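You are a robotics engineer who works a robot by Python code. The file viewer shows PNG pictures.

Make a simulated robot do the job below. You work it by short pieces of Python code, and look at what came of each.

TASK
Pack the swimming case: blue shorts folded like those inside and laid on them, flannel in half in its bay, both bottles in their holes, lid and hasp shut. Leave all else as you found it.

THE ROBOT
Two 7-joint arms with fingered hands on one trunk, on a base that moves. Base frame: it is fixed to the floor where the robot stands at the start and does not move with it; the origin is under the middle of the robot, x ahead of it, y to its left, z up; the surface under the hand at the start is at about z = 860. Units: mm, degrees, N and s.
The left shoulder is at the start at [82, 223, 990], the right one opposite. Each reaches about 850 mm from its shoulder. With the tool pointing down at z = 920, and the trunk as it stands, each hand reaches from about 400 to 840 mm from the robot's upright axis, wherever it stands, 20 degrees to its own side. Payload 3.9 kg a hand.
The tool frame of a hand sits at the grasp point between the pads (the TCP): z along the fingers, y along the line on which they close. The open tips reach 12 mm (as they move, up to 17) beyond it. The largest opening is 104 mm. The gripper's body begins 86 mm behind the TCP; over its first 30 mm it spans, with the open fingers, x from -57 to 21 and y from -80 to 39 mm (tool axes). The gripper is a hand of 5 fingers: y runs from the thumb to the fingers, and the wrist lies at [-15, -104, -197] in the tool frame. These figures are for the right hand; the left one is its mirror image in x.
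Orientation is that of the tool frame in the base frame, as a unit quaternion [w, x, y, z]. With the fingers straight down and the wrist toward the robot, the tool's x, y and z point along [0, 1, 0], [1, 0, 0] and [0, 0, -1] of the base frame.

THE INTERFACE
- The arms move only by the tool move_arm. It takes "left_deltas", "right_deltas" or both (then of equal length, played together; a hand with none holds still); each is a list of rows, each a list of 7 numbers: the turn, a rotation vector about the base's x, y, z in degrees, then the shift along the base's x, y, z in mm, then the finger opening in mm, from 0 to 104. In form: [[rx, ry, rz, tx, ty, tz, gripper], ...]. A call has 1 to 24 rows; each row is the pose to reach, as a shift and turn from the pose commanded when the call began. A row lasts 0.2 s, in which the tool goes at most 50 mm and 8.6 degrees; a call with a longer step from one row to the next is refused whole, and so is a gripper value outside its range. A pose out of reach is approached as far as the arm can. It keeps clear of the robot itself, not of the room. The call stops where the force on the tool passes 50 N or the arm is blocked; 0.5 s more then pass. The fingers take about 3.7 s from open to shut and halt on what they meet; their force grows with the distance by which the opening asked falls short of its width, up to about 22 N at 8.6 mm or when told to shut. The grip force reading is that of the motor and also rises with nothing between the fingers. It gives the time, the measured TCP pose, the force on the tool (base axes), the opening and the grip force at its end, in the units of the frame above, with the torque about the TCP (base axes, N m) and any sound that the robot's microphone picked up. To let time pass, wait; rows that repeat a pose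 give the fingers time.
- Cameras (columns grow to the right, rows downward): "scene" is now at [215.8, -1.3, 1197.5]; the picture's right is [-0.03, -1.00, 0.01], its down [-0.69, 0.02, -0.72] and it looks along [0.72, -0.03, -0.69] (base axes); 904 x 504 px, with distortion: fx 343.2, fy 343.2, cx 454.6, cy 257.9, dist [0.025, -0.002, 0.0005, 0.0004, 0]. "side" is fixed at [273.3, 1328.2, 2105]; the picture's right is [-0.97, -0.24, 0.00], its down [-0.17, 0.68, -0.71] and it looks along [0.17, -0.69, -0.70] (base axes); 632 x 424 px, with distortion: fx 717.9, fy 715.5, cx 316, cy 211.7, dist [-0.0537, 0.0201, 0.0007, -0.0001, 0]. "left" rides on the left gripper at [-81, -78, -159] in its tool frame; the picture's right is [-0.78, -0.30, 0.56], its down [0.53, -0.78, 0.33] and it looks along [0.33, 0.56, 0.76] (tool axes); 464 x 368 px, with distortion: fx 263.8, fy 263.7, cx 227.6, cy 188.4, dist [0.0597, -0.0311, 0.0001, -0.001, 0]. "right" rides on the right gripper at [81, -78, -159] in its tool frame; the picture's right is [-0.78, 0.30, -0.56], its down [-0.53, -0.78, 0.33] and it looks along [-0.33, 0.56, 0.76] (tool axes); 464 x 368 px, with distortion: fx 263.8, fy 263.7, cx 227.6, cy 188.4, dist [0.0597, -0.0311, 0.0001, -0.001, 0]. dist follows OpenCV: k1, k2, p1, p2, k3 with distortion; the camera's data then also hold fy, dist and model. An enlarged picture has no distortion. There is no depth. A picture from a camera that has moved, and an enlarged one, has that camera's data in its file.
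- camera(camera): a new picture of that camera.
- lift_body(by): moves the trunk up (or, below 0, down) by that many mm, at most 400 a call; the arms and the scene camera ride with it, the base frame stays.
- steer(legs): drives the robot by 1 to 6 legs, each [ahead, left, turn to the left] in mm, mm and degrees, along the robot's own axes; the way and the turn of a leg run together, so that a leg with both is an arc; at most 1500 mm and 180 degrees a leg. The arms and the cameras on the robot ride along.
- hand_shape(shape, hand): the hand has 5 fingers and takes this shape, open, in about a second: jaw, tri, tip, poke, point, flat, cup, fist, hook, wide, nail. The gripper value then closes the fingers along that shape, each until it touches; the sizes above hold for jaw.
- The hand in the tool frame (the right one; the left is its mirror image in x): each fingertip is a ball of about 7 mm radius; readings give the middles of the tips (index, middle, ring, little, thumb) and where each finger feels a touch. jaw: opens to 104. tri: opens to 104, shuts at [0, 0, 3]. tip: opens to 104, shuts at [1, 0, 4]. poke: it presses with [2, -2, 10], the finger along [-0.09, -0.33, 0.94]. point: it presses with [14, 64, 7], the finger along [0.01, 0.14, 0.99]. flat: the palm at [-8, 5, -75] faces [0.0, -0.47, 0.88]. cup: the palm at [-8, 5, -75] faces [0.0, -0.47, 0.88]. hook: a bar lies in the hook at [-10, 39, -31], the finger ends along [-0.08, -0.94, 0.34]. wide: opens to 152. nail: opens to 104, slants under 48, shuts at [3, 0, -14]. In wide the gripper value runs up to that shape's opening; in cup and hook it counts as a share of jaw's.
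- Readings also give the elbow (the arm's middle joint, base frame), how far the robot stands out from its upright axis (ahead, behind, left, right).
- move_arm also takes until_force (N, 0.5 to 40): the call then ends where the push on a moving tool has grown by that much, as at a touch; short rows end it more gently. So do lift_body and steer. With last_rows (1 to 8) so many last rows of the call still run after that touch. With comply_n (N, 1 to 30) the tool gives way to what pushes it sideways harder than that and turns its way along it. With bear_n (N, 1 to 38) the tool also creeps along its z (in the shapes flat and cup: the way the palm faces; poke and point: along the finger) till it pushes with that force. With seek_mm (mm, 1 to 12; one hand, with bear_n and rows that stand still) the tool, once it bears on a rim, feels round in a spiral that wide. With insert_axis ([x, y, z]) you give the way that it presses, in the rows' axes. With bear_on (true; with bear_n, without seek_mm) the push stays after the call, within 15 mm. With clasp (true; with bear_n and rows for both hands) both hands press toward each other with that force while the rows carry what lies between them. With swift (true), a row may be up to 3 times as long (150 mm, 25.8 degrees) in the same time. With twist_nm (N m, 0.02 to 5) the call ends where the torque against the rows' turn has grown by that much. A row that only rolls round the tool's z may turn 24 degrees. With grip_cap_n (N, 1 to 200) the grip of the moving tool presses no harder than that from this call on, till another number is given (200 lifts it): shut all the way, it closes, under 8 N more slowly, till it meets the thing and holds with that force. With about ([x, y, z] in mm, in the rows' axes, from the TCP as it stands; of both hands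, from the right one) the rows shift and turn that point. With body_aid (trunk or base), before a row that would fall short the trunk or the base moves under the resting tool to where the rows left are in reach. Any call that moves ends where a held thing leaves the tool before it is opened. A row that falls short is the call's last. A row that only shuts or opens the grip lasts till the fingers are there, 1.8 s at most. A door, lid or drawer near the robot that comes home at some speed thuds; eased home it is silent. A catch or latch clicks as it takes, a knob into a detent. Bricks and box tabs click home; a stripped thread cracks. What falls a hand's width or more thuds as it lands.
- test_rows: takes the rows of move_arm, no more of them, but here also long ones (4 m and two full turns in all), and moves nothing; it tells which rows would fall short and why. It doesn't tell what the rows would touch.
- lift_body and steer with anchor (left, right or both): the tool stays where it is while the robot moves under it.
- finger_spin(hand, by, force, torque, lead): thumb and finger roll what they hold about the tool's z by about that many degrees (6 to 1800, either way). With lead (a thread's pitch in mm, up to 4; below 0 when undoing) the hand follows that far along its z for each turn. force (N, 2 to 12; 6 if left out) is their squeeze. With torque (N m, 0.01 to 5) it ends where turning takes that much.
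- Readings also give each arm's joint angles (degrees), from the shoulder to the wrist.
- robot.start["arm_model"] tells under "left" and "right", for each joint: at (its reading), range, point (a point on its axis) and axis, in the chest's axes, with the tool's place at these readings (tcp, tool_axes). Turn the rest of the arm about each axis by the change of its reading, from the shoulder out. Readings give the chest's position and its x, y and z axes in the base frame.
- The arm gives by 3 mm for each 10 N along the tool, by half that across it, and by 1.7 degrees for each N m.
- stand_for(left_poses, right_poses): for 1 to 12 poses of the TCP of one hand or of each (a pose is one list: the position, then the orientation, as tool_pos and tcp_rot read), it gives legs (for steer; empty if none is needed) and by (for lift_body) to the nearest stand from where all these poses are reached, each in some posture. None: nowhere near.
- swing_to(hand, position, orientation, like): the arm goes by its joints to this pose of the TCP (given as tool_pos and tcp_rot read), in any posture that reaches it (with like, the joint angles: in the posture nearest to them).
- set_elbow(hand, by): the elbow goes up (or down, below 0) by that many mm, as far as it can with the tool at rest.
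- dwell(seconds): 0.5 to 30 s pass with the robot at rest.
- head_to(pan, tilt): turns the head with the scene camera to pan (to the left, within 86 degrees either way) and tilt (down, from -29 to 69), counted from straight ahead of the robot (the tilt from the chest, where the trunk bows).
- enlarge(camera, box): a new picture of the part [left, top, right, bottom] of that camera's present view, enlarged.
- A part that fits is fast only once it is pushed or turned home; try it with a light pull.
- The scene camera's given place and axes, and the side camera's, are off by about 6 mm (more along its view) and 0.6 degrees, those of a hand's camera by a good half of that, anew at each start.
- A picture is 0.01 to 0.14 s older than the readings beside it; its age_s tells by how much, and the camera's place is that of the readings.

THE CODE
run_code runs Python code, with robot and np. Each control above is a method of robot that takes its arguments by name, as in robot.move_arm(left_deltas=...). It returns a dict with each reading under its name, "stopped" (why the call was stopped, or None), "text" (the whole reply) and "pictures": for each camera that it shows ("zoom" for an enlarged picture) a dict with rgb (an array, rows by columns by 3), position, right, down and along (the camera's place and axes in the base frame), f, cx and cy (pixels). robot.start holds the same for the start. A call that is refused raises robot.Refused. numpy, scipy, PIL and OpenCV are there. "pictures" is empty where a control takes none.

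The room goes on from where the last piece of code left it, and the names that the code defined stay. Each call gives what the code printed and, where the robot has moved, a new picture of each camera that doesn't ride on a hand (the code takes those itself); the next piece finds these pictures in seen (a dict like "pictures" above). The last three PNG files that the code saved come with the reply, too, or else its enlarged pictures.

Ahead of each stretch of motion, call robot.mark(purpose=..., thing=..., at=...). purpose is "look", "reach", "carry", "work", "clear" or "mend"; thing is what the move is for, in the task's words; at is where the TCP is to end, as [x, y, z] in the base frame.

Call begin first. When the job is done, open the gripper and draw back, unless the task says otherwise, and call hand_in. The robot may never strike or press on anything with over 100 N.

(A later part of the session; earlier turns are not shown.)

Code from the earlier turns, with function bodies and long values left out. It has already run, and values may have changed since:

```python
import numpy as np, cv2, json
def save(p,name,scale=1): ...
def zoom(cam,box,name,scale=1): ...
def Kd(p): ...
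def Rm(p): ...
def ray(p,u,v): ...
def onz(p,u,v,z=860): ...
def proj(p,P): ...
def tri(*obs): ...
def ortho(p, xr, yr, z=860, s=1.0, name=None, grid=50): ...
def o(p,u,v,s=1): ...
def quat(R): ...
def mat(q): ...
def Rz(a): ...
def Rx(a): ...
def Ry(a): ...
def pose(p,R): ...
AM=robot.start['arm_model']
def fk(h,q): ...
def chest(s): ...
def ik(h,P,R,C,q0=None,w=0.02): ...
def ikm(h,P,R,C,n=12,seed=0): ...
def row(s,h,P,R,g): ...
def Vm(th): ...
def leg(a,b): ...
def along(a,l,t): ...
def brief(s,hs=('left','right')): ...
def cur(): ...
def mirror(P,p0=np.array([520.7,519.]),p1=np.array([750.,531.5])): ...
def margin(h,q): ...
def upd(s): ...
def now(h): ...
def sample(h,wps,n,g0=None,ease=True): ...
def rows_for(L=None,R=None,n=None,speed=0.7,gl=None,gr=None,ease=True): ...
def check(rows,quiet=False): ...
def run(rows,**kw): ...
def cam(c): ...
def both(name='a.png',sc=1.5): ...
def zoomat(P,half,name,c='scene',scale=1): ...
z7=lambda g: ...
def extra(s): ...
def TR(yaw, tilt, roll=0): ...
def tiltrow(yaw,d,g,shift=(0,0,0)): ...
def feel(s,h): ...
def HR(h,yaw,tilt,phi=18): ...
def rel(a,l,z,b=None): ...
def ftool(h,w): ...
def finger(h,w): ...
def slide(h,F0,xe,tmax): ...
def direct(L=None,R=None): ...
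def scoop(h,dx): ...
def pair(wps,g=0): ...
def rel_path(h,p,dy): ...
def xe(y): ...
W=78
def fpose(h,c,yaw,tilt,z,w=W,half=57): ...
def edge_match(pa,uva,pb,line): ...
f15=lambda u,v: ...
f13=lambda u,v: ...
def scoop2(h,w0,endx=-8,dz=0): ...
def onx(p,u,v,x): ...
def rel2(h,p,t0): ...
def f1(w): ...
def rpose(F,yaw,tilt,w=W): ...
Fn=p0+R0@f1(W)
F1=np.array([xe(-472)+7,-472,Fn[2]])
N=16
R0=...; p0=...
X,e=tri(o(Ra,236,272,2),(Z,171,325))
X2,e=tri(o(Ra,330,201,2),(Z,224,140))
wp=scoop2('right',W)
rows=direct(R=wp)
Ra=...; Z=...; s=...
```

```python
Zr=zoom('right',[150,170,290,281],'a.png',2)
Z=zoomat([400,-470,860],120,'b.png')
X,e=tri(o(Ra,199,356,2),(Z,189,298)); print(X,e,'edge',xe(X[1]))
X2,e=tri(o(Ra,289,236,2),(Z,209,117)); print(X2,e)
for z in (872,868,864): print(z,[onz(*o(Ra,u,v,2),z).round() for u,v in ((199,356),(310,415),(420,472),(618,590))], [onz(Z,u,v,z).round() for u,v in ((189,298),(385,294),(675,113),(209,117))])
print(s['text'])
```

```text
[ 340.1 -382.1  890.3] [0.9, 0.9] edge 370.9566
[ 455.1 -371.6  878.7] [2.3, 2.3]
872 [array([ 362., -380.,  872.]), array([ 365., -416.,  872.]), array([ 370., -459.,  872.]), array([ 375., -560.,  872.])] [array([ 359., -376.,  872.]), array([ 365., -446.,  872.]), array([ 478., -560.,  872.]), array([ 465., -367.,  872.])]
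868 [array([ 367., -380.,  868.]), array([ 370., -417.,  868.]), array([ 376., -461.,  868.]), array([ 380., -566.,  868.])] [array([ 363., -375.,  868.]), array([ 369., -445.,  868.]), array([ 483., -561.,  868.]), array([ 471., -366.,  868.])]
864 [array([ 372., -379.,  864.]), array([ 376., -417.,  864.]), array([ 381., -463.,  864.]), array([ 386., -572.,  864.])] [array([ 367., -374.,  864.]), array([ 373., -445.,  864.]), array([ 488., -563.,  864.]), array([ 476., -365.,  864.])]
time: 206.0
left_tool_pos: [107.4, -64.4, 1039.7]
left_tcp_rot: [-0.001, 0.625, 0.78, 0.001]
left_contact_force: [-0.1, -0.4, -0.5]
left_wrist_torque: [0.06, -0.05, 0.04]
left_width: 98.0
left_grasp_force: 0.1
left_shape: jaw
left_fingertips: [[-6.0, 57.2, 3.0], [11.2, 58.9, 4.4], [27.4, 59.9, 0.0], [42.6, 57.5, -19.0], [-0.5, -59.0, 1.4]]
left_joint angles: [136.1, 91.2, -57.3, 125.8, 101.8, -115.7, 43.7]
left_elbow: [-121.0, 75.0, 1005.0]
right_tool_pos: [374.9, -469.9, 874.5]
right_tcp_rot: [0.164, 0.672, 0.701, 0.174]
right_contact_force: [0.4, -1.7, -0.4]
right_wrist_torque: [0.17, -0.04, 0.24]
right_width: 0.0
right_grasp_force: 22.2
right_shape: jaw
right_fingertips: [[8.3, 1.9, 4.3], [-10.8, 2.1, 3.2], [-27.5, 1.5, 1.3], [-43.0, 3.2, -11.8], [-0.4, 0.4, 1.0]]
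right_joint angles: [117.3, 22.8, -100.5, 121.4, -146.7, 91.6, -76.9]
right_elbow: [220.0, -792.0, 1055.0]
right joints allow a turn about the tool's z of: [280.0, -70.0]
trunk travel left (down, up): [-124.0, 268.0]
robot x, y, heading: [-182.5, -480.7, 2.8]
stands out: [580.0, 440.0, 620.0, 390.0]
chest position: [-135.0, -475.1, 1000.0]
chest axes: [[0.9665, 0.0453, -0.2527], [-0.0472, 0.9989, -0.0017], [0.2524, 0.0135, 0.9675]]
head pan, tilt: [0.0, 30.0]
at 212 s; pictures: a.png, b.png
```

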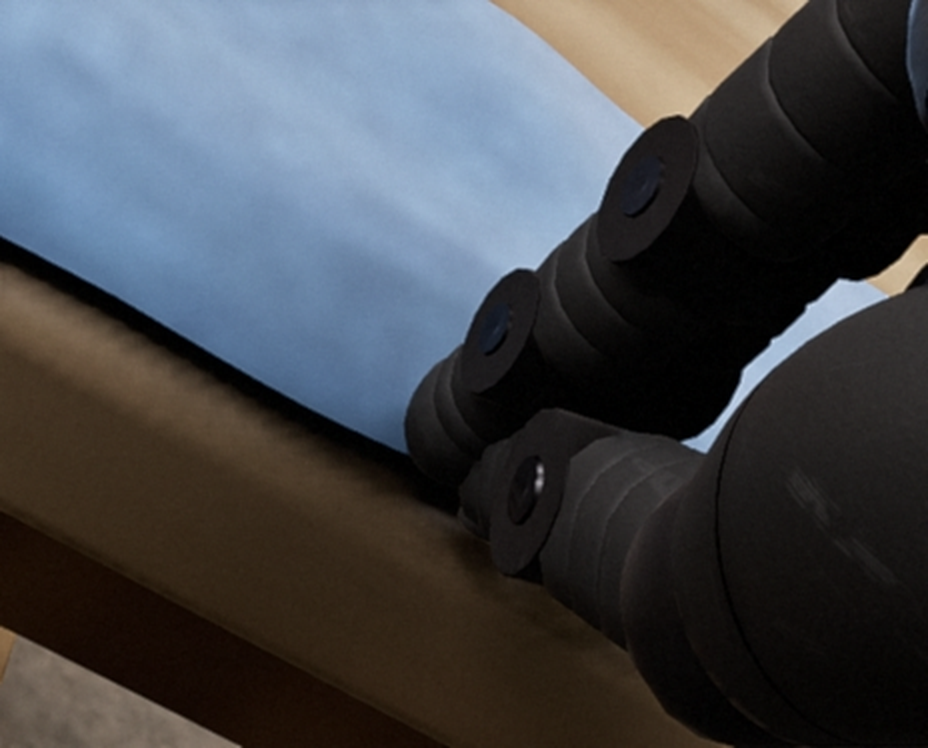

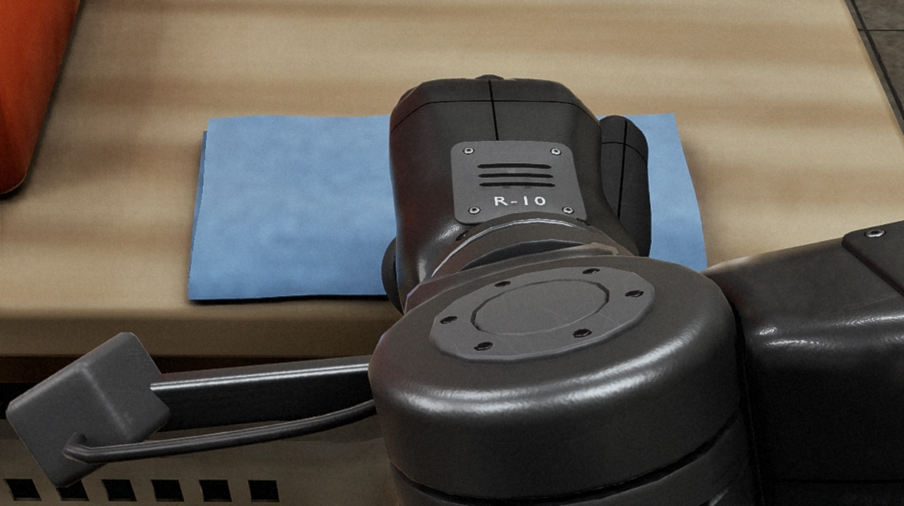

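```python
p0,R0=now('right'); w2=46; yw=3.5; tl=33
wp=[(p0+[-1,0,7],R0,6),(p0+[0,0,11],R0,12)]
for k,w in enumerate(np.arange(17.5,w2+0.1,5.7)):
    u=(k+1)/6
    wp.append(rpose([np.interp(u,[0,1],[388,413]),-473,np.interp(u,[0,0.6,1],[891,891,885])],2.7+(yw-2.7)*u,28+(tl-28)*u,float(w)))
wp+= [rpose([414,-473,880],yw,tl,w2),rpose([414,-473,876],yw,tl,w2)]
for P,R,w in wp: print(P.round(),round(w,1),'thumb',(P+R@np.array([0,-(w/2+7),2.5])).round(),'fing',(P+R@f1(w)).round())
q0=np.array(s['right_joint angles'])
for Fx in (414,382):
    P,R,_=rpose([Fx,-473,873],yw,tl,w2); print(ik('right',P,R,chest(s),q0)[:3])
rows=direct(R=wp)
robot.mark(purpose='mend',thing='flannel',at=[float(x) for x in wp[-1][0]])
if check(rows):
    s=run(rows)
    s=run({'right_deltas':[[0,0,0,0,0,-1,w2],[0,0,0,0,0,-2,w2],[0,0,0,0,0,-3,w2]]},bear_n=3)
    feel(s,'right'); p0,R0=now('right'); print('F',p0+R0@f1(w2))
    Ra=cam('right'); save(Ra,'a.png',2)
    for z in (868,864): print(z,[onz(*o(Ra,u,v,2),z).round() for u,v in ((199,356),)])
```

```text
[ 374. -470.  882.] 6 thumb [ 366. -470.  875.] fing [ 385. -472.  883.]
[ 375. -470.  886.] 12 thumb [ 365. -470.  877.] fing [ 388. -472.  888.]
[ 376. -471.  887.] 17.5 thumb [ 364. -472.  877.] fing [ 392. -473.  891.]
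[ 378. -471.  885.] 23.2 thumb [ 363. -472.  874.] fing [ 396. -473.  891.]
[ 380. -472.  884.] 28.9 thumb [ 363. -473.  871.] fing [ 400. -473.  891.]
[ 382. -472.  881.] 34.6 thumb [ 362. -473.  866.] fing [ 405. -473.  890.]
[ 384. -472.  876.] 40.3 thumb [ 362. -473.  860.] fing [ 409. -473.  888.]
[ 386. -472.  872.] 46.0 thumb [ 362. -474.  854.] fing [ 413. -473.  885.]
[ 387. -472.  867.] 46 thumb [ 363. -474.  849.] fing [ 414. -473.  880.]
[ 387. -472.  863.] 46 thumb [ 363. -474.  845.] fing [ 414. -473.  876.]
(array([ 115.0845224 ,   22.63557046, -104.95359106,  121.42668318,
       -156.29937887,   90.96484524,  -74.42876959]), np.float64(0.0009130618538460791), np.float64(0.0005766135660972468))
(array([ 115.2906899 ,   21.57165035, -104.69724603,  126.87773684,
       -155.55500025,   96.84512434,  -71.8190865 ]), np.float64(0.0012849658433687838), np.float64(0.000738342604830065))
TEST: every row is in reach
right fingertips at the last pose, as now bent (base frame): [[390.0, -466.0, 860.0], [392.0, -482.0, 861.0], [388.0, -499.0, 862.0], [384.0, -516.0, 874.0], [387.0, -474.0, 862.0]]
t 216.0 stopped None base [-182.5, -480.7, 2.8] chest [-135.1, -475.1, 1000.0]
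  right [387.1, -472.7, 862.5] [0.196, 0.656, 0.699, 0.207] F [-0.4, -1.9, 0.5] w 45.1 g 0.1 q [115.4, 23.1, -104.7, 121.8, -156.1, 91.0, -74.8]
t 217.3 stopped None base [-182.6, -480.7, 2.8] chest [-135.8, -475.3, 1000.2]
  right [387.5, -473.0, 859.7] [0.198, 0.656, 0.698, 0.208] F [-1.2, -2.9, 3.9] w 46.6 g 0.0 q [115.0, 23.0, -105.1, 121.7, -156.9, 91.0, -74.5]
   tilt 33.4 T [0.15, -0.19, 0.24] Ttool [-0.2   0.25 -0.12] meanF None touch None 
   tips [[5.9, 30.1, 4.7], [-11.8, 30.7, 3.8], [-26.9, 30.3, 0.5], [-42.2, 31.4, -11.9], [-0.8, -31.4, 3.0]]
F [ 414.85155719 -473.78874569  872.87270662]
868 [array([ 354., -386.,  868.])]
864 [array([ 360., -385.,  864.])]
at 218 s; pictures: scene, side, a.png
```

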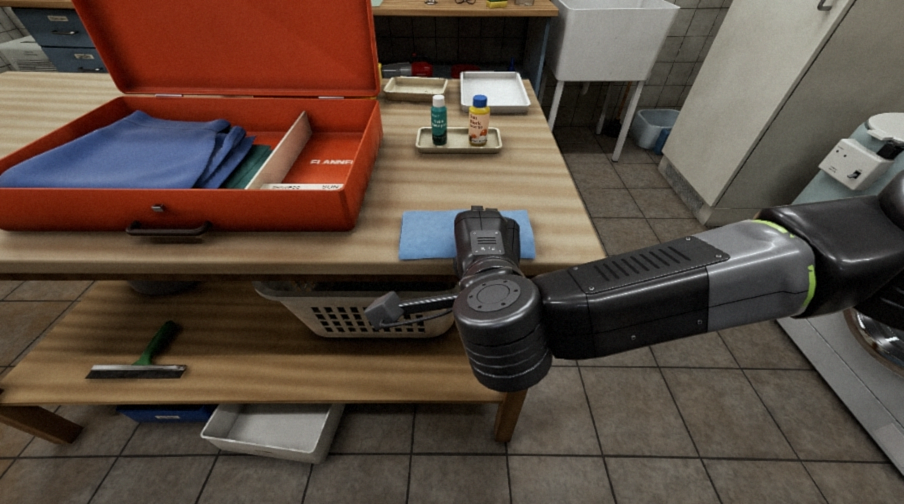

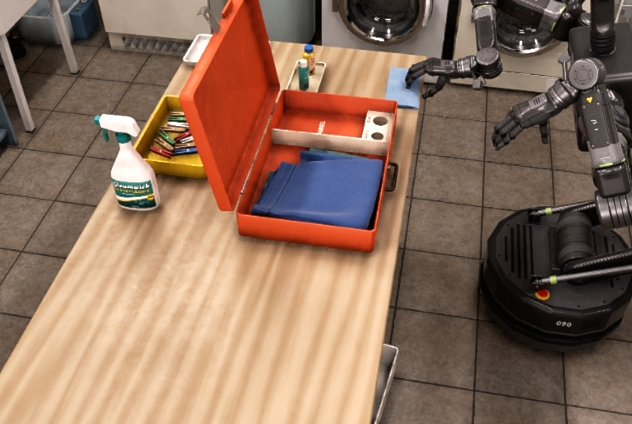

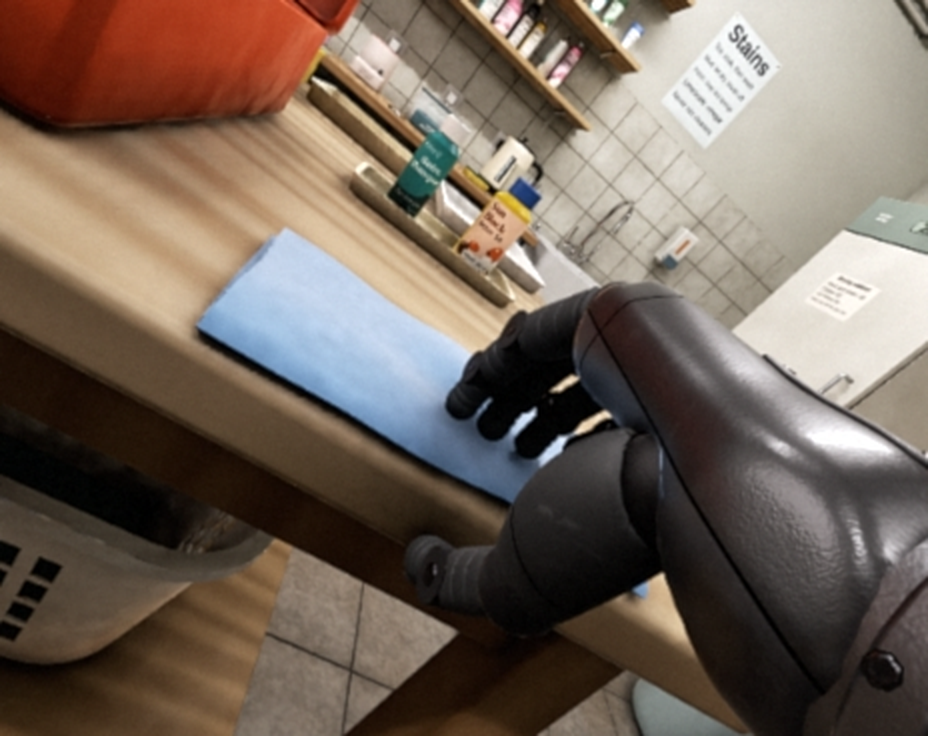

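```python
p0,R0=now('right'); Fn=p0+R0@f1(w2)
N=6; wp=[]
for i in range(1,N+1):
    u=i/N; u=0.5*u+0.5*(3*u*u-2*u**3)
    wp.append((p0+np.array([-31,-1.4,0])*u,R0,w2))
robot.mark(purpose='mend',thing='flannel',at=[float(x) for x in wp[-1][0]])
s=run(direct(R=wp),bear_n=3); p0,R0=now('right'); Fn=p0+R0@f1(w2); print('F',Fn)
Ra0=cam('right')
# close to 20, fingertips staying (the arm a little behind the fingers, so that they keep pressing)
ws=[40.8,35.6,30.4,25.2,20,20]
wa=[43.5,38.5,33.5,28.5,23.5,21]
wp=[(Fn-R0@f1(a),R0,w) for w,a in zip(ws,wa)]
s=run(direct(R=wp),bear_n=3); feel(s,'right'); p0,R0=now('right'); print('F',p0+R0@f1(s['right_width']))
Ra=cam('right'); save({'rgb':np.concatenate([Ra0['rgb'],Ra['rgb']],1)},'a.png',1.5)
Zr=zoom('right',[150,170,290,281],'b.png',2)
```

```text
t 220.9 stopped None base [-182.5, -480.7, 2.8] chest [-135.7, -475.0, 1000.2]
  right [363.2, -473.6, 857.2] [0.201, 0.655, 0.696, 0.214] F [4.2, -1.8, 11.1] w 47.7 g 0.0 q [114.6, 22.2, -105.5, 126.1, -158.0, 96.0, -72.0]
F [ 390.37429009 -474.45658808  870.73049204]
t 223.6 stopped None base [-182.6, -480.7, 2.8] chest [-135.4, -475.1, 1000.1]
  right [369.3, -472.9, 864.2] [0.198, 0.656, 0.698, 0.208] F [1.5, -1.9, 4.9] w 26.3 g 0.0 q [115.5, 22.6, -104.4, 125.0, -156.0, 94.4, -73.5]
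   tilt 33.4 T [0.11, -0.14, 0.29] Ttool [-0.15  0.24 -0.19] meanF None touch None 
   tips [[5.8, 23.1, 4.4], [-11.0, 22.1, 4.0], [-28.9, 18.3, 0.0], [-43.0, 20.2, -11.0], [0.0, -17.6, 3.1]]
F [ 388.44255406 -474.20890033  871.95383157]
at 226 s; pictures: scene, side, a.png, b.png
```

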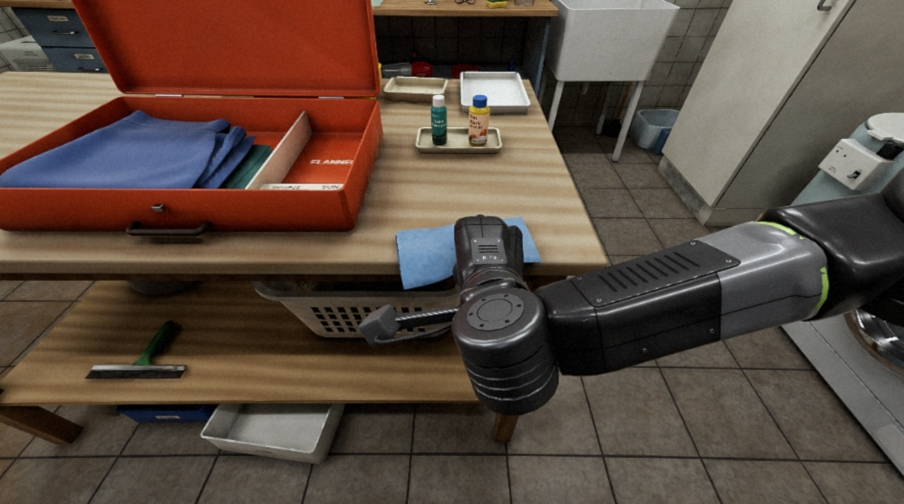

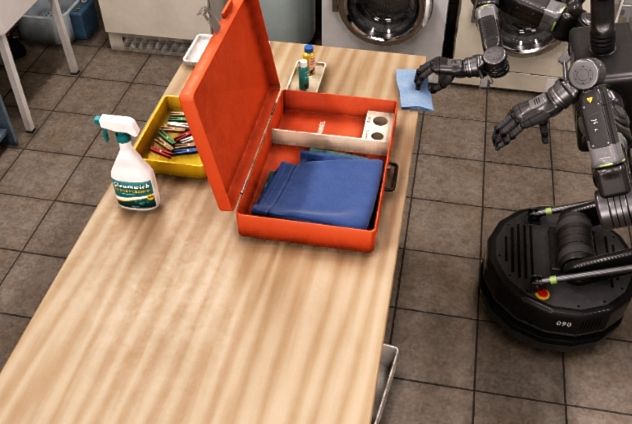

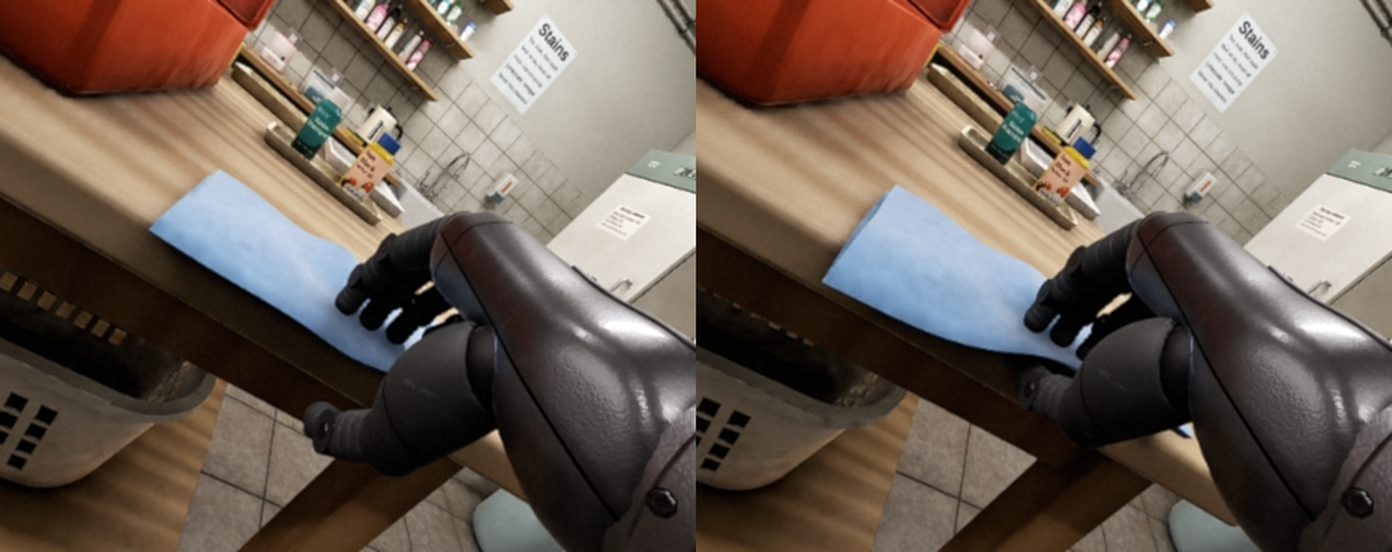

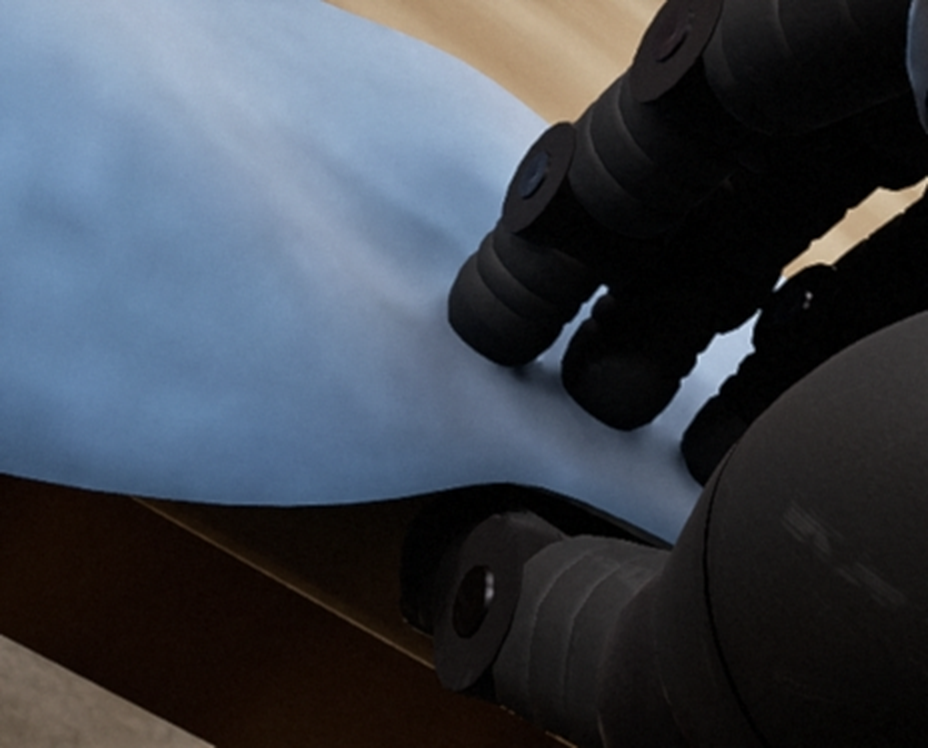

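```python
Zs=zoomat([375,-460,865],45,'a.png',c='side',scale=2)
Z=zoomat([400,-470,860],120,'b.png')
print(s['text'])
p0,R0=now('right')
tips=np.array(s['right_fingertips'])@R0.T+p0; print(tips.round(1))
print('tips in zoom',(proj(Zr,tips)*2).round())
for z in (876,872,868,864,860): print(z,[onz(*o(Zr,u,v,2),z).round() for u,v in ((0,473),(280,505),(500,483),(660,545))])
```

```text
time: 223.6
left_tool_pos: [107.3, -64.4, 1039.9]
left_tcp_rot: [-0.001, 0.625, 0.78, 0.001]
left_contact_force: [0.0, -0.4, -0.6]
left_wrist_torque: [0.06, -0.04, 0.04]
left_width: 98.0
left_grasp_force: 0.0
left_shape: jaw
left_fingertips: [[-6.0, 57.2, 3.0], [11.2, 58.9, 4.4], [27.4, 59.9, 0.0], [42.6, 57.5, -19.0], [-0.5, -59.0, 1.4]]
left_joint angles: [136.1, 91.1, -57.3, 125.7, 101.8, -115.7, 43.7]
left_elbow: [-121.0, 75.0, 1005.0]
right_tool_pos: [369.3, -472.9, 864.2]
right_tcp_rot: [0.198, 0.656, 0.698, 0.208]
right_contact_force: [1.5, -1.9, 4.9]
right_wrist_torque: [0.11, -0.14, 0.29]
right_width: 26.3
right_grasp_force: 0.0
right_shape: jaw
right_fingertips: [[5.8, 23.1, 4.4], [-11.0, 22.1, 4.0], [-28.9, 18.3, 0.0], [-43.0, 20.2, -11.0], [0.0, -17.6, 3.1]]
right_joint angles: [115.5, 22.6, -104.4, 125.0, -156.0, 94.4, -73.5]
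right_elbow: [223.0, -791.0, 1045.0]
right joints allow a turn about the tool's z of: [280.0, -80.0]
trunk travel left (down, up): [-124.0, 268.0]
robot x, y, heading: [-182.6, -480.7, 2.8]
stands out: [580.0, 440.0, 620.0, 400.0]
chest position: [-135.4, -475.1, 1000.1]
chest axes: [[0.9666, 0.0453, -0.2523], [-0.0473, 0.9989, -0.0017], [0.252, 0.0135, 0.9676]]
head pan, tilt: [0.0, 30.0]
[[ 390.6 -465.8  873.2]
 [ 390.6 -482.6  873.1]
 [ 386.3 -500.8  874.4]
 [ 382.7 -515.1  884.6]
 [ 356.3 -473.7  851.9]]
tips in zoom [[485. 269.]
 [594. 346.]
 [718. 438.]
 [870. 462.]
 [417. 612.]]
876 [array([ 311., -421.,  876.]), array([ 325., -443.,  876.]), array([ 346., -465.,  876.]), array([ 353., -486.,  876.])]
872 [array([ 316., -422.,  872.]), array([ 331., -445.,  872.]), array([ 353., -469.,  872.]), array([ 361., -490.,  872.])]
868 [array([ 321., -423.,  868.]), array([ 337., -447.,  868.]), array([ 360., -472.,  868.]), array([ 368., -495.,  868.])]
864 [array([ 326., -424.,  864.]), array([ 342., -449.,  864.]), array([ 367., -475.,  864.]), array([ 375., -499.,  864.])]
860 [array([ 331., -425.,  860.]), array([ 348., -451.,  860.]), array([ 374., -478.,  860.]), array([ 383., -503.,  860.])]
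at 230 s; pictures: a.png, b.png
```

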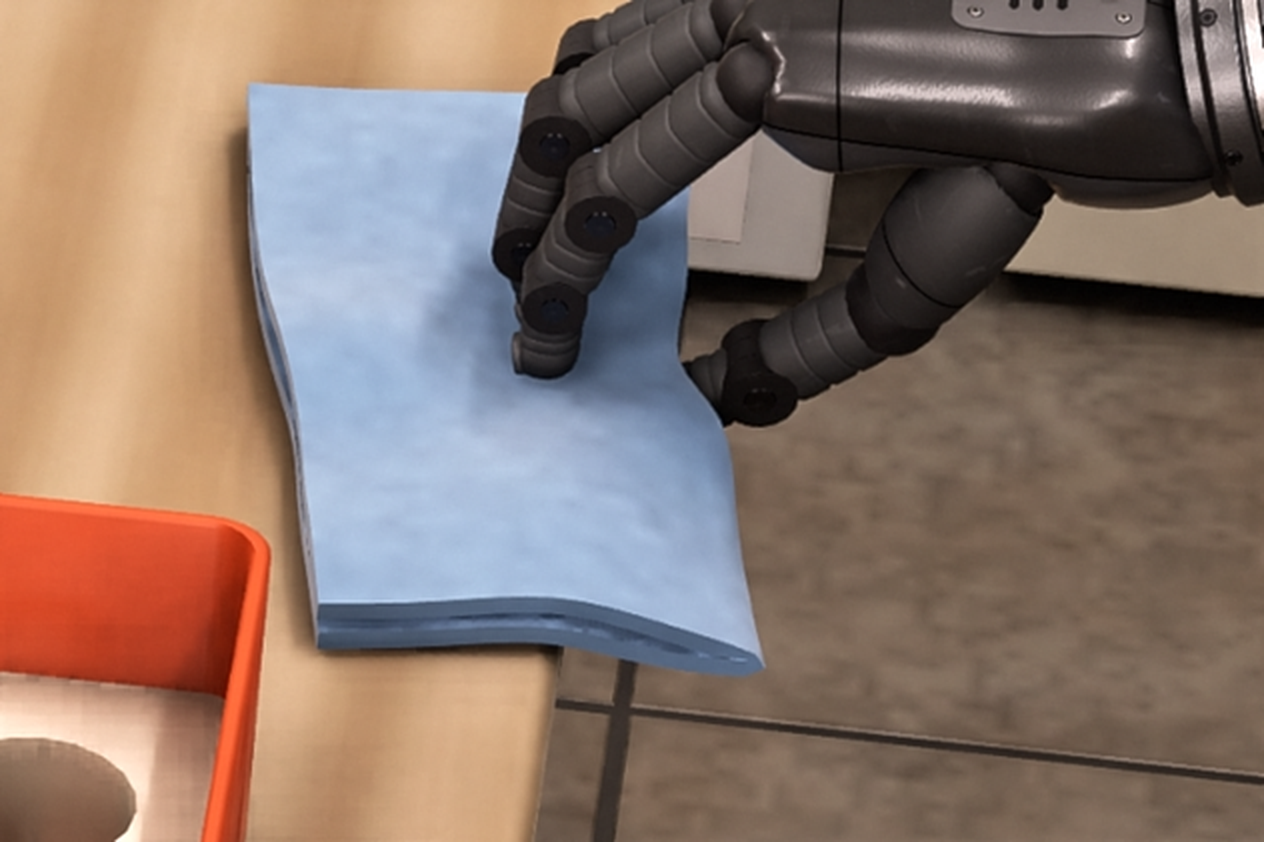

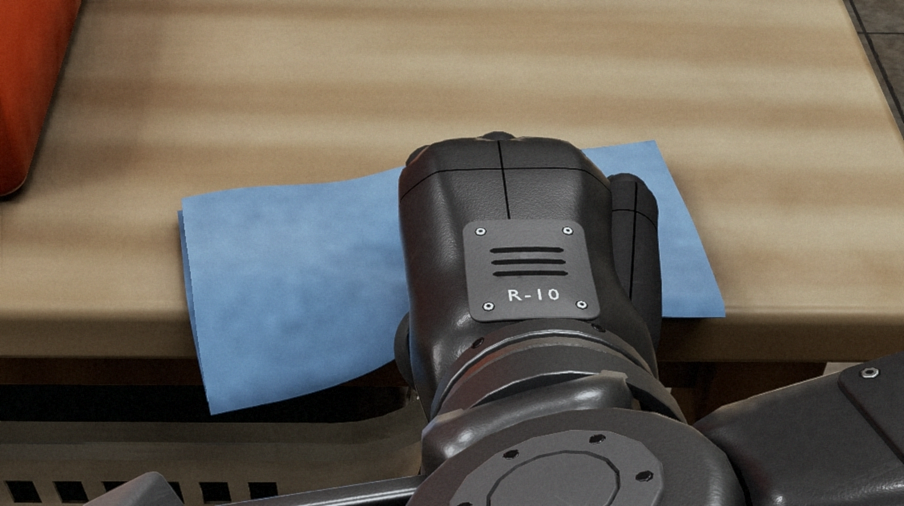

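```python
p0,R0=now('right')
wp=[(np.array([x,p0[1],z]),R0,w) for x,z,w in ((370,866,15),(370.5,868,10),(371,870,5),(371.5,871.5,0),(372,873,0))]
robot.mark(purpose='reach',thing='flannel',at=[float(x) for x in wp[-1][0]])
s=run(direct(R=wp)); feel(s,'right')
Zs=zoomat([375,-460,865],45,'a.png',c='side',scale=2)
Zr=zoom('right',[150,170,290,281],'b.png',2)
```

```text
t 232.1 stopped None base [-182.6, -480.7, 2.8] chest [-135.2, -475.2, 1000.0]
  right [371.5, -472.9, 871.0] [0.197, 0.656, 0.699, 0.207] F [-0.3, -2.1, 0.6] w 11.5 g 21.8 q [116.3, 22.9, -103.6, 124.6, -154.7, 93.8, -74.3]
   tilt 33.2 T [0.18, -0.15, 0.28] Ttool [-0.16  0.3  -0.14] meanF None touch None 
   tips [[7.7, 14.4, 3.5], [-11.2, 12.3, 3.0], [-27.8, 15.9, -1.2], [-41.1, 12.4, -11.7], [0.8, -2.1, 0.4]]
at 235 s; pictures: scene, side, a.png, b.png
```

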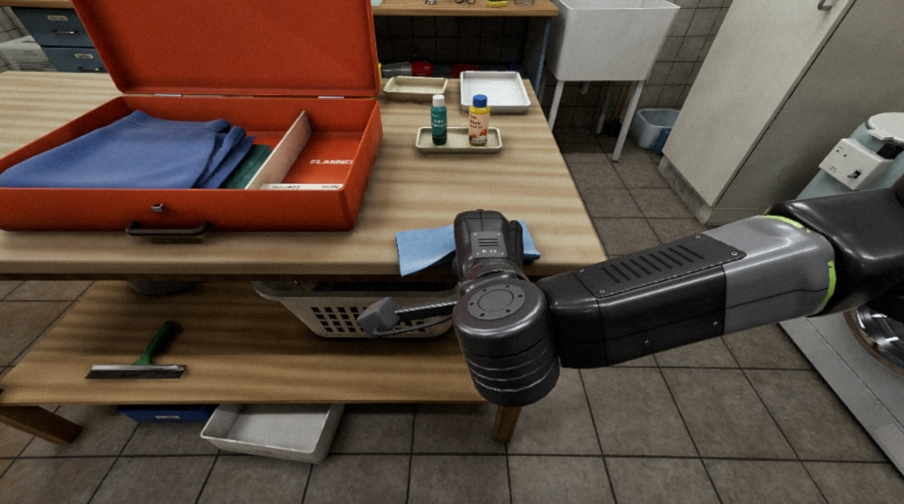

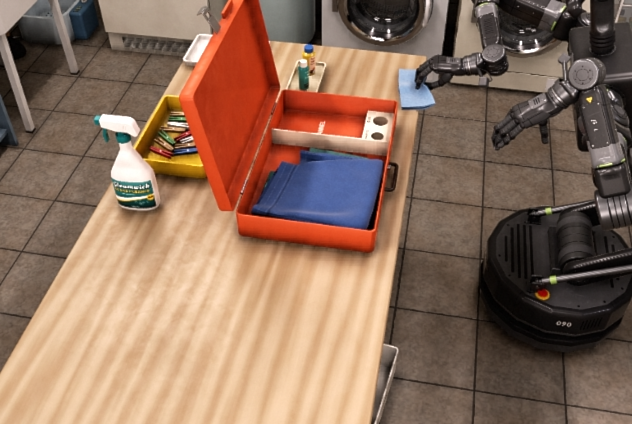

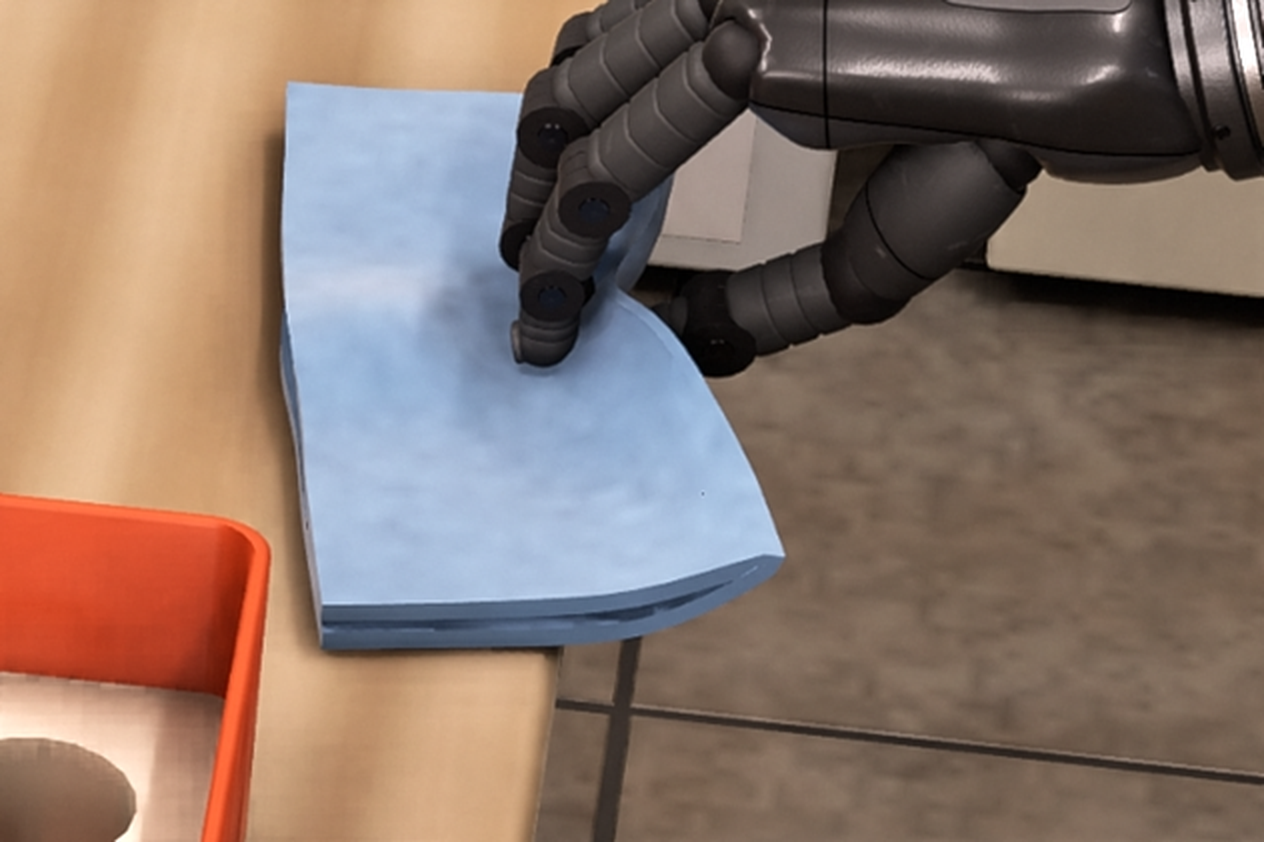

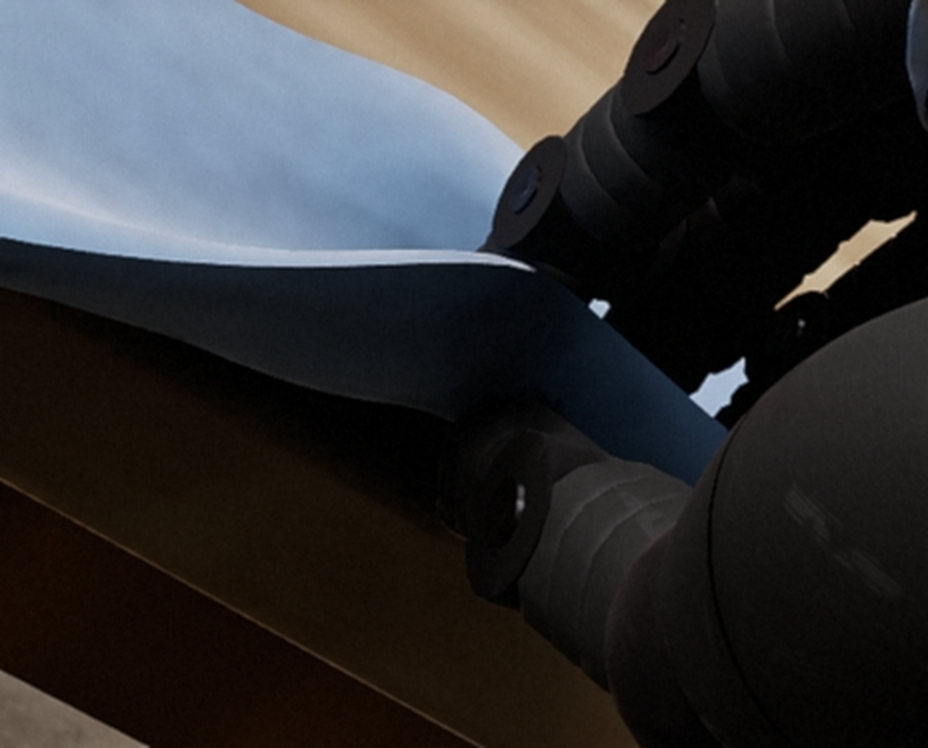

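```python
p0,R0=now('right')
B2=[20,-250,1.3]
tgt=rel(604,-5,1035)
wp=[(p0+[2,0,25],R0,0),(p0+[12,2,85],TR(12,24),0),((p0+tgt)/2+[5,0,65],TR(45,14),0),(tgt,TR(94,5),0)]
q0=np.array(s['right_joint angles'])
for P,R,_ in wp:
    q0,e,a,pts=ik('right',P,R,chest(s),q0); print(P.round(),q0.round(),round(e,1),round(a,1),pts[3].round())
# poses in the bay, as seen from the stand B2
for y,z,tl in ((-250,945,5),(-220,925,0),(-185,905,-5)):
    d=Rz(-B2[2])@np.array([628-B2[0],y-B2[1],0]); P=rel(d[0],d[1],z)
    q,e,a,pts=ik('right',P,TR(94,tl),chest(s),q0); print(P.round(),q.round(),round(e,1),round(a,1),pts[3].round())
rows=rows_for(R=wp,gr=0,speed=0.7)
print(len(rows['right_deltas']))
robot.mark(purpose='carry',thing='flannel',at=[float(x) for x in tgt])
if check(rows):
    s=run(rows); feel(s,'right')
    Zs=zoomat(tgt-[0,0,30],70,'a.png',c='side',scale=1.5)
    Z=zoomat(tgt-[0,0,30],160,'b.png')
```

```text
[ 374. -473.  896.] [ 119.   23. -101.  124. -151.   93.  -77.] 0.0 0.0 [ 218. -794. 1062.]
[ 384. -471.  956.] [ 124.   29.  -91.  117. -132.   80.  -95.] 0.0 0.0 [ 199. -825. 1090.]
[ 401. -465. 1018.] [ 118.   31.  -73.   95.  -97.   66. -153.] 0.0 0.0 [ 200. -838. 1065.]
[ 421. -456. 1035.] [ 116.   26.  -67.   93.  -90.   71. -170.] 56.5 33.1 [ 213. -813. 1056.]
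[ 425. -465.  945.] [ 131.   32. -105.  103.  -90.   37. -170.] 46.9 32.2 [ 180. -841. 1117.]
[ 424. -435.  925.] [ 130.   25. -105.   99.  -90.   40. -170.] 44.8 30.7 [ 195. -808. 1117.]
[ 423. -400.  905.] [ 128.   18. -105.   94.  -90.   44. -170.] 43.3 29.4 [ 209. -769. 1113.]
17
TEST: right hand would fall short: row 11, 12, 13, 14, 15, 16, 17 (row 11: joint 7 at its end (1 is at the shoulder); short by 4.0 mm and 5.0 degrees; another posture of the arm reaches the last pose; with body_aid the robot looks for a place from which the rows are in reach)
right fingertips at the last pose, as now bent (base frame): [[413.0, -441.0, 1032.0], [431.0, -442.0, 1033.0], [448.0, -445.0, 1036.0], [462.0, -443.0, 1048.0], [420.0, -458.0, 1035.0]]
at 236 s; pictures: scene, side
```

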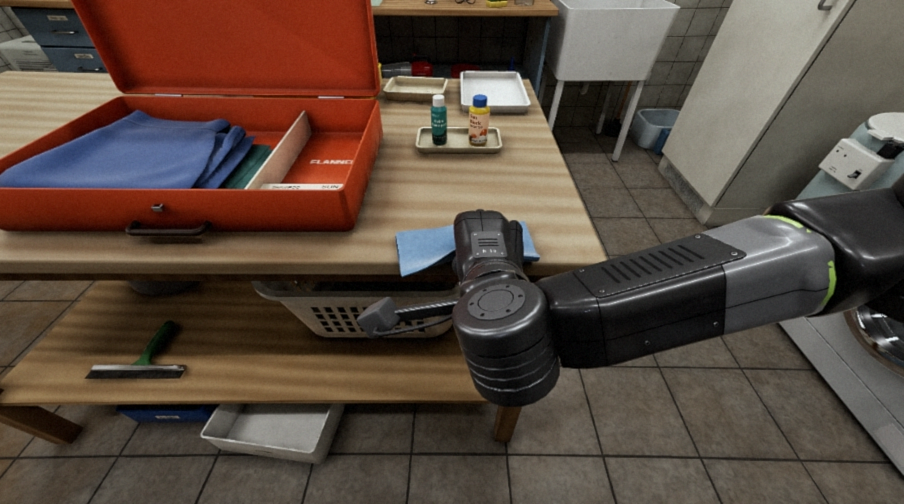

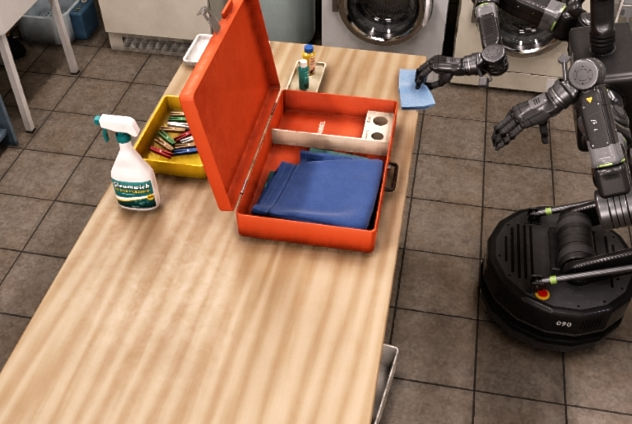

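```python
print(np.array(AM['right']['range']))
qn=np.array(s['right_joint angles'])
for B in ([20,-250,1.3],[20,-120,1.3],[-40,-200,1.3]):
  print('stand',B)
  q0=qn.copy()
  for yw,tl in ((-20,20),(-50,15),(-88,10)):
    q0,e,a,pts=ik('right',rel(604,-5,1035),TR(yw+1.5,tl),chest(s),q0)
  for y,z,tl in ((-200,1035,10),(-185,945,25),(-175,905,33),(-200,945,5),(-240,905,-5)):
    d=Rz(-B[2])@np.array([628-B[0],y-B[1],0]); P=rel(d[0],d[1],z)
    q,e,a,pts=ik('right',P,TR(-87.3+1.5,tl),chest(s),q0); print(y,z,tl,q.round(),round(e,1),round(a,1),'elbow',(pts[3]-P).round(),'wrist',(pts[5]-P).round())
print('other branch')
for y,z,tl in ((-250,1035,5),(-250,945,5),(-220,925,0),(-185,905,-5)):
    d=Rz(-B2[2])@np.array([628-B2[0],y-B2[1],0]); P=rel(d[0],d[1],z)
    q,e,a,pts=ik('right',P,TR(94,tl),chest(s),[115,35,-78,100,75,-75,0]); print(P.round(),q.round(),round(e,1),round(a,1),(pts[3]-P).round())
```

```text
[[ -66.  170.]
 [ -23.  147.]
 [-147.  147.]
 [   2.  144.]
 [-164.  164.]
 [-115.  115.]
 [-172.  172.]]
stand [20, -250, 1.3]
-200 1035 10 [ 143.  -21. -128.   37.  -67.  113.  -57.] 30.1 12.0 elbow [-276. -140.  135.] wrist [-76.  84. 175.]
-185 945 25 [ 134.  -21. -123.   48.  -81.  113.  -47.] 40.3 16.9 elbow [-252. -153.  185.] wrist [-85.  99. 155.]
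-175 905 33 [ 130.  -21. -122.   52.  -88.  113.  -44.] 49.7 21.4 elbow [-241. -162.  203.] wrist [-93.  96. 145.]
-200 945 5 [ 132.  -21. -122.   36.  -72.  113.  -50.] 15.8 6.2 elbow [-248. -137.  176.] wrist [-49.  92. 189.]
-240 905 -5 [ 135.  -17. -136.   42.  -54.  103.  -51.] 0.0 0.0 elbow [-243. -120.  228.] wrist [-21.  85. 206.]
stand [20, -120, 1.3]
-200 1035 10 [ 146.  -15. -145.   41.  -59.  113.  -67.] 1.7 1.1 elbow [-275.  -44.  151.] wrist [-30. 133. 176.]
-185 945 25 [ 137.  -21. -145.   48.  -69.  113.  -56.] 2.8 2.1 elbow [-256.  -30.  194.] wrist [-37. 171. 136.]
-175 905 33 [ 133.  -21. -143.   52.  -75.  113.  -50.] 12.1 5.6 elbow [-247.  -37.  213.] wrist [-48. 172. 119.]
-200 945 5 [ 142.  -10. -141.   54.  -59.  104.  -54.] 0.0 0.0 elbow [-255.  -71.  230.] wrist [-24. 120. 187.]
-240 905 -5 [ 144.    1. -140.   68.  -58.   92.  -50.] 0.0 0.0 elbow [-252.  -96.  280.] wrist [-21.  85. 206.]
stand [-40, -200, 1.3]
-200 1035 10 [ 135.  -21. -126.   22.  -82.  113.  -70.] 31.4 11.3 elbow [-313.  -90.   96.] wrist [-85.  95. 169.]
-185 945 25 [ 126.  -21. -123.   34.  -95.  113.  -60.] 35.3 14.1 elbow [-296. -103.  147.] wrist [-90. 118. 144.]
-175 905 33 [ 122.  -21. -123.   38. -102.  113.  -57.] 42.1 17.6 elbow [-289. -113.  165.] wrist [-98. 120. 131.]
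-200 945 5 [ 124.  -21. -117.   19.  -91.  113.  -65.] 18.1 6.2 elbow [-294.  -87.  138.] wrist [-58.  97. 186.]
-240 905 -5 [ 122.  -20. -141.   13.  -62.  108.  -70.] 0.1 0.0 elbow [-285.  -57.  161.] wrist [-21.  85. 206.]
other branch
[ 425. -465. 1035.] [116.  10. -57.  47. 107. -95. -45.] 0.0 0.0 [-193. -260.   29.]
[ 425. -465.  945.] [105.  16. -60.  60. 106. -87. -44.] 0.0 0.0 [-190. -293.   59.]
[ 424. -435.  925.] [106.  11. -63.  57. 102. -87. -43.] 0.0 0.0 [-185. -292.   83.]
[ 423. -400.  905.] [107.   4. -66.  51.  99. -87. -42.] 0.0 0.0 [-183. -287.  107.]
at 236 s; pictures: none, as the robot has not moved
```

```python
p=seen['scene']
print('washer corner',onz(p,772,305,0).round(),onz(p,900,478,0).round(),'cupboard',onz(p,708,224,0).round(),'table leg',onz(p,502,441,0).round())
bn=s['robot x, y, heading']
def tonow(P,R,B):
    d=Rz(-B[2])@(np.array(P,float)-[B[0],B[1],0]); return rel(d[0],d[1],d[2]), Rz(bn[2]-B[2])@R
C=chest(s)
for B in ([50,-480,30],[50,-480,40],[50,-560,30],[50,-560,40],[50,-400,30],[50,-400,40],[50,-400,50],[50,-480,50],[0,-480,45]):
    out=[]
    q0=np.array([118,31,-73,95,-97,66,-153.])
    for y,z,tl in ((-240,1035,10),(-250,945,5),(-185,905,0)):
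        P,R=tonow([628,y,z],TR(92.7,tl),B)
        q,e,a,pts=ik('right',P,R,C,q0); out.append((q.round().astype(int).tolist(),round(float(e),1),round(float(a),1)))
    print(B); [print('   ',x) for x in out]
```

```text
washer corner [ 1028. -1786.     0.] [  392. -1763.     0.] cupboard [ 1579. -1779.     0.] table leg [ 420. -603.    0.]
[50, -480, 30]
    ([115, 35, -66, 90, -90, 70, -170], 26.5, 15.5)
    ([116, 39, -82, 96, -90, 61, -170], 23.6, 14.7)
    ([118, 28, -92, 86, -90, 56, -170], 22.8, 14.5)
[50, -480, 40]
    ([111, 48, -58, 95, -90, 78, -170], 23.5, 13.0)
    ([113, 54, -76, 102, -90, 67, -170], 21.3, 12.6)
    ([118, 43, -90, 93, -90, 60, -170], 18.9, 11.8)
[50, -560, 30]
    ([120, 25, -76, 79, -90, 62, -170], 26.4, 15.9)
    ([118, 27, -87, 84, -90, 56, -170], 23.1, 14.6)
    ([118, 16, -94, 73, -90, 52, -170], 26.0, 16.1)
[50, -560, 40]
    ([118, 39, -72, 86, -90, 68, -170], 22.0, 13.0)
    ([117, 42, -85, 91, -90, 60, -170], 19.2, 12.0)
    ([118, 30, -93, 80, -90, 56, -170], 20.4, 12.8)
[50, -400, 30]
    ([107, 43, -52, 98, -90, 82, -170], 30.4, 16.3)
    ([112, 50, -74, 106, -90, 68, -170], 27.9, 16.4)
    ([118, 40, -90, 98, -90, 59, -170], 23.3, 14.6)
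[50, -400, 40]
    ([98, 52, -36, 102, -90, 92, -170], 28.7, 13.9)
    ([101, 63, -58, 111, -90, 77, -170], 27.4, 14.8)
    ([117, 55, -86, 104, -90, 65, -170], 21.1, 12.7)
[50, -400, 50]
    ([86, 58, -14, 106, -90, 104, -170], 28.5, 12.0)
    ([75, 71, -24, 115, -90, 89, -170], 29.2, 14.1)
    ([113, 70, -79, 111, -90, 70, -170], 20.7, 11.8)
[50, -480, 50]
    ([103, 59, -44, 100, -90, 87, -170], 22.0, 11.3)
    ([105, 68, -64, 108, -90, 74, -170], 20.7, 11.6)
    ([118, 58, -89, 100, -90, 64, -170], 16.7, 10.2)
[0, -480, 45]
    ([115, 56, -65, 94, -90, 75, -170], 31.7, 18.0)
    ([122, 61, -88, 101, -90, 62, -170], 28.6, 17.5)
    ([124, 50, -100, 92, -90, 56, -170], 25.4, 16.3)
at 236 s; pictures: none, as the robot has not moved
```

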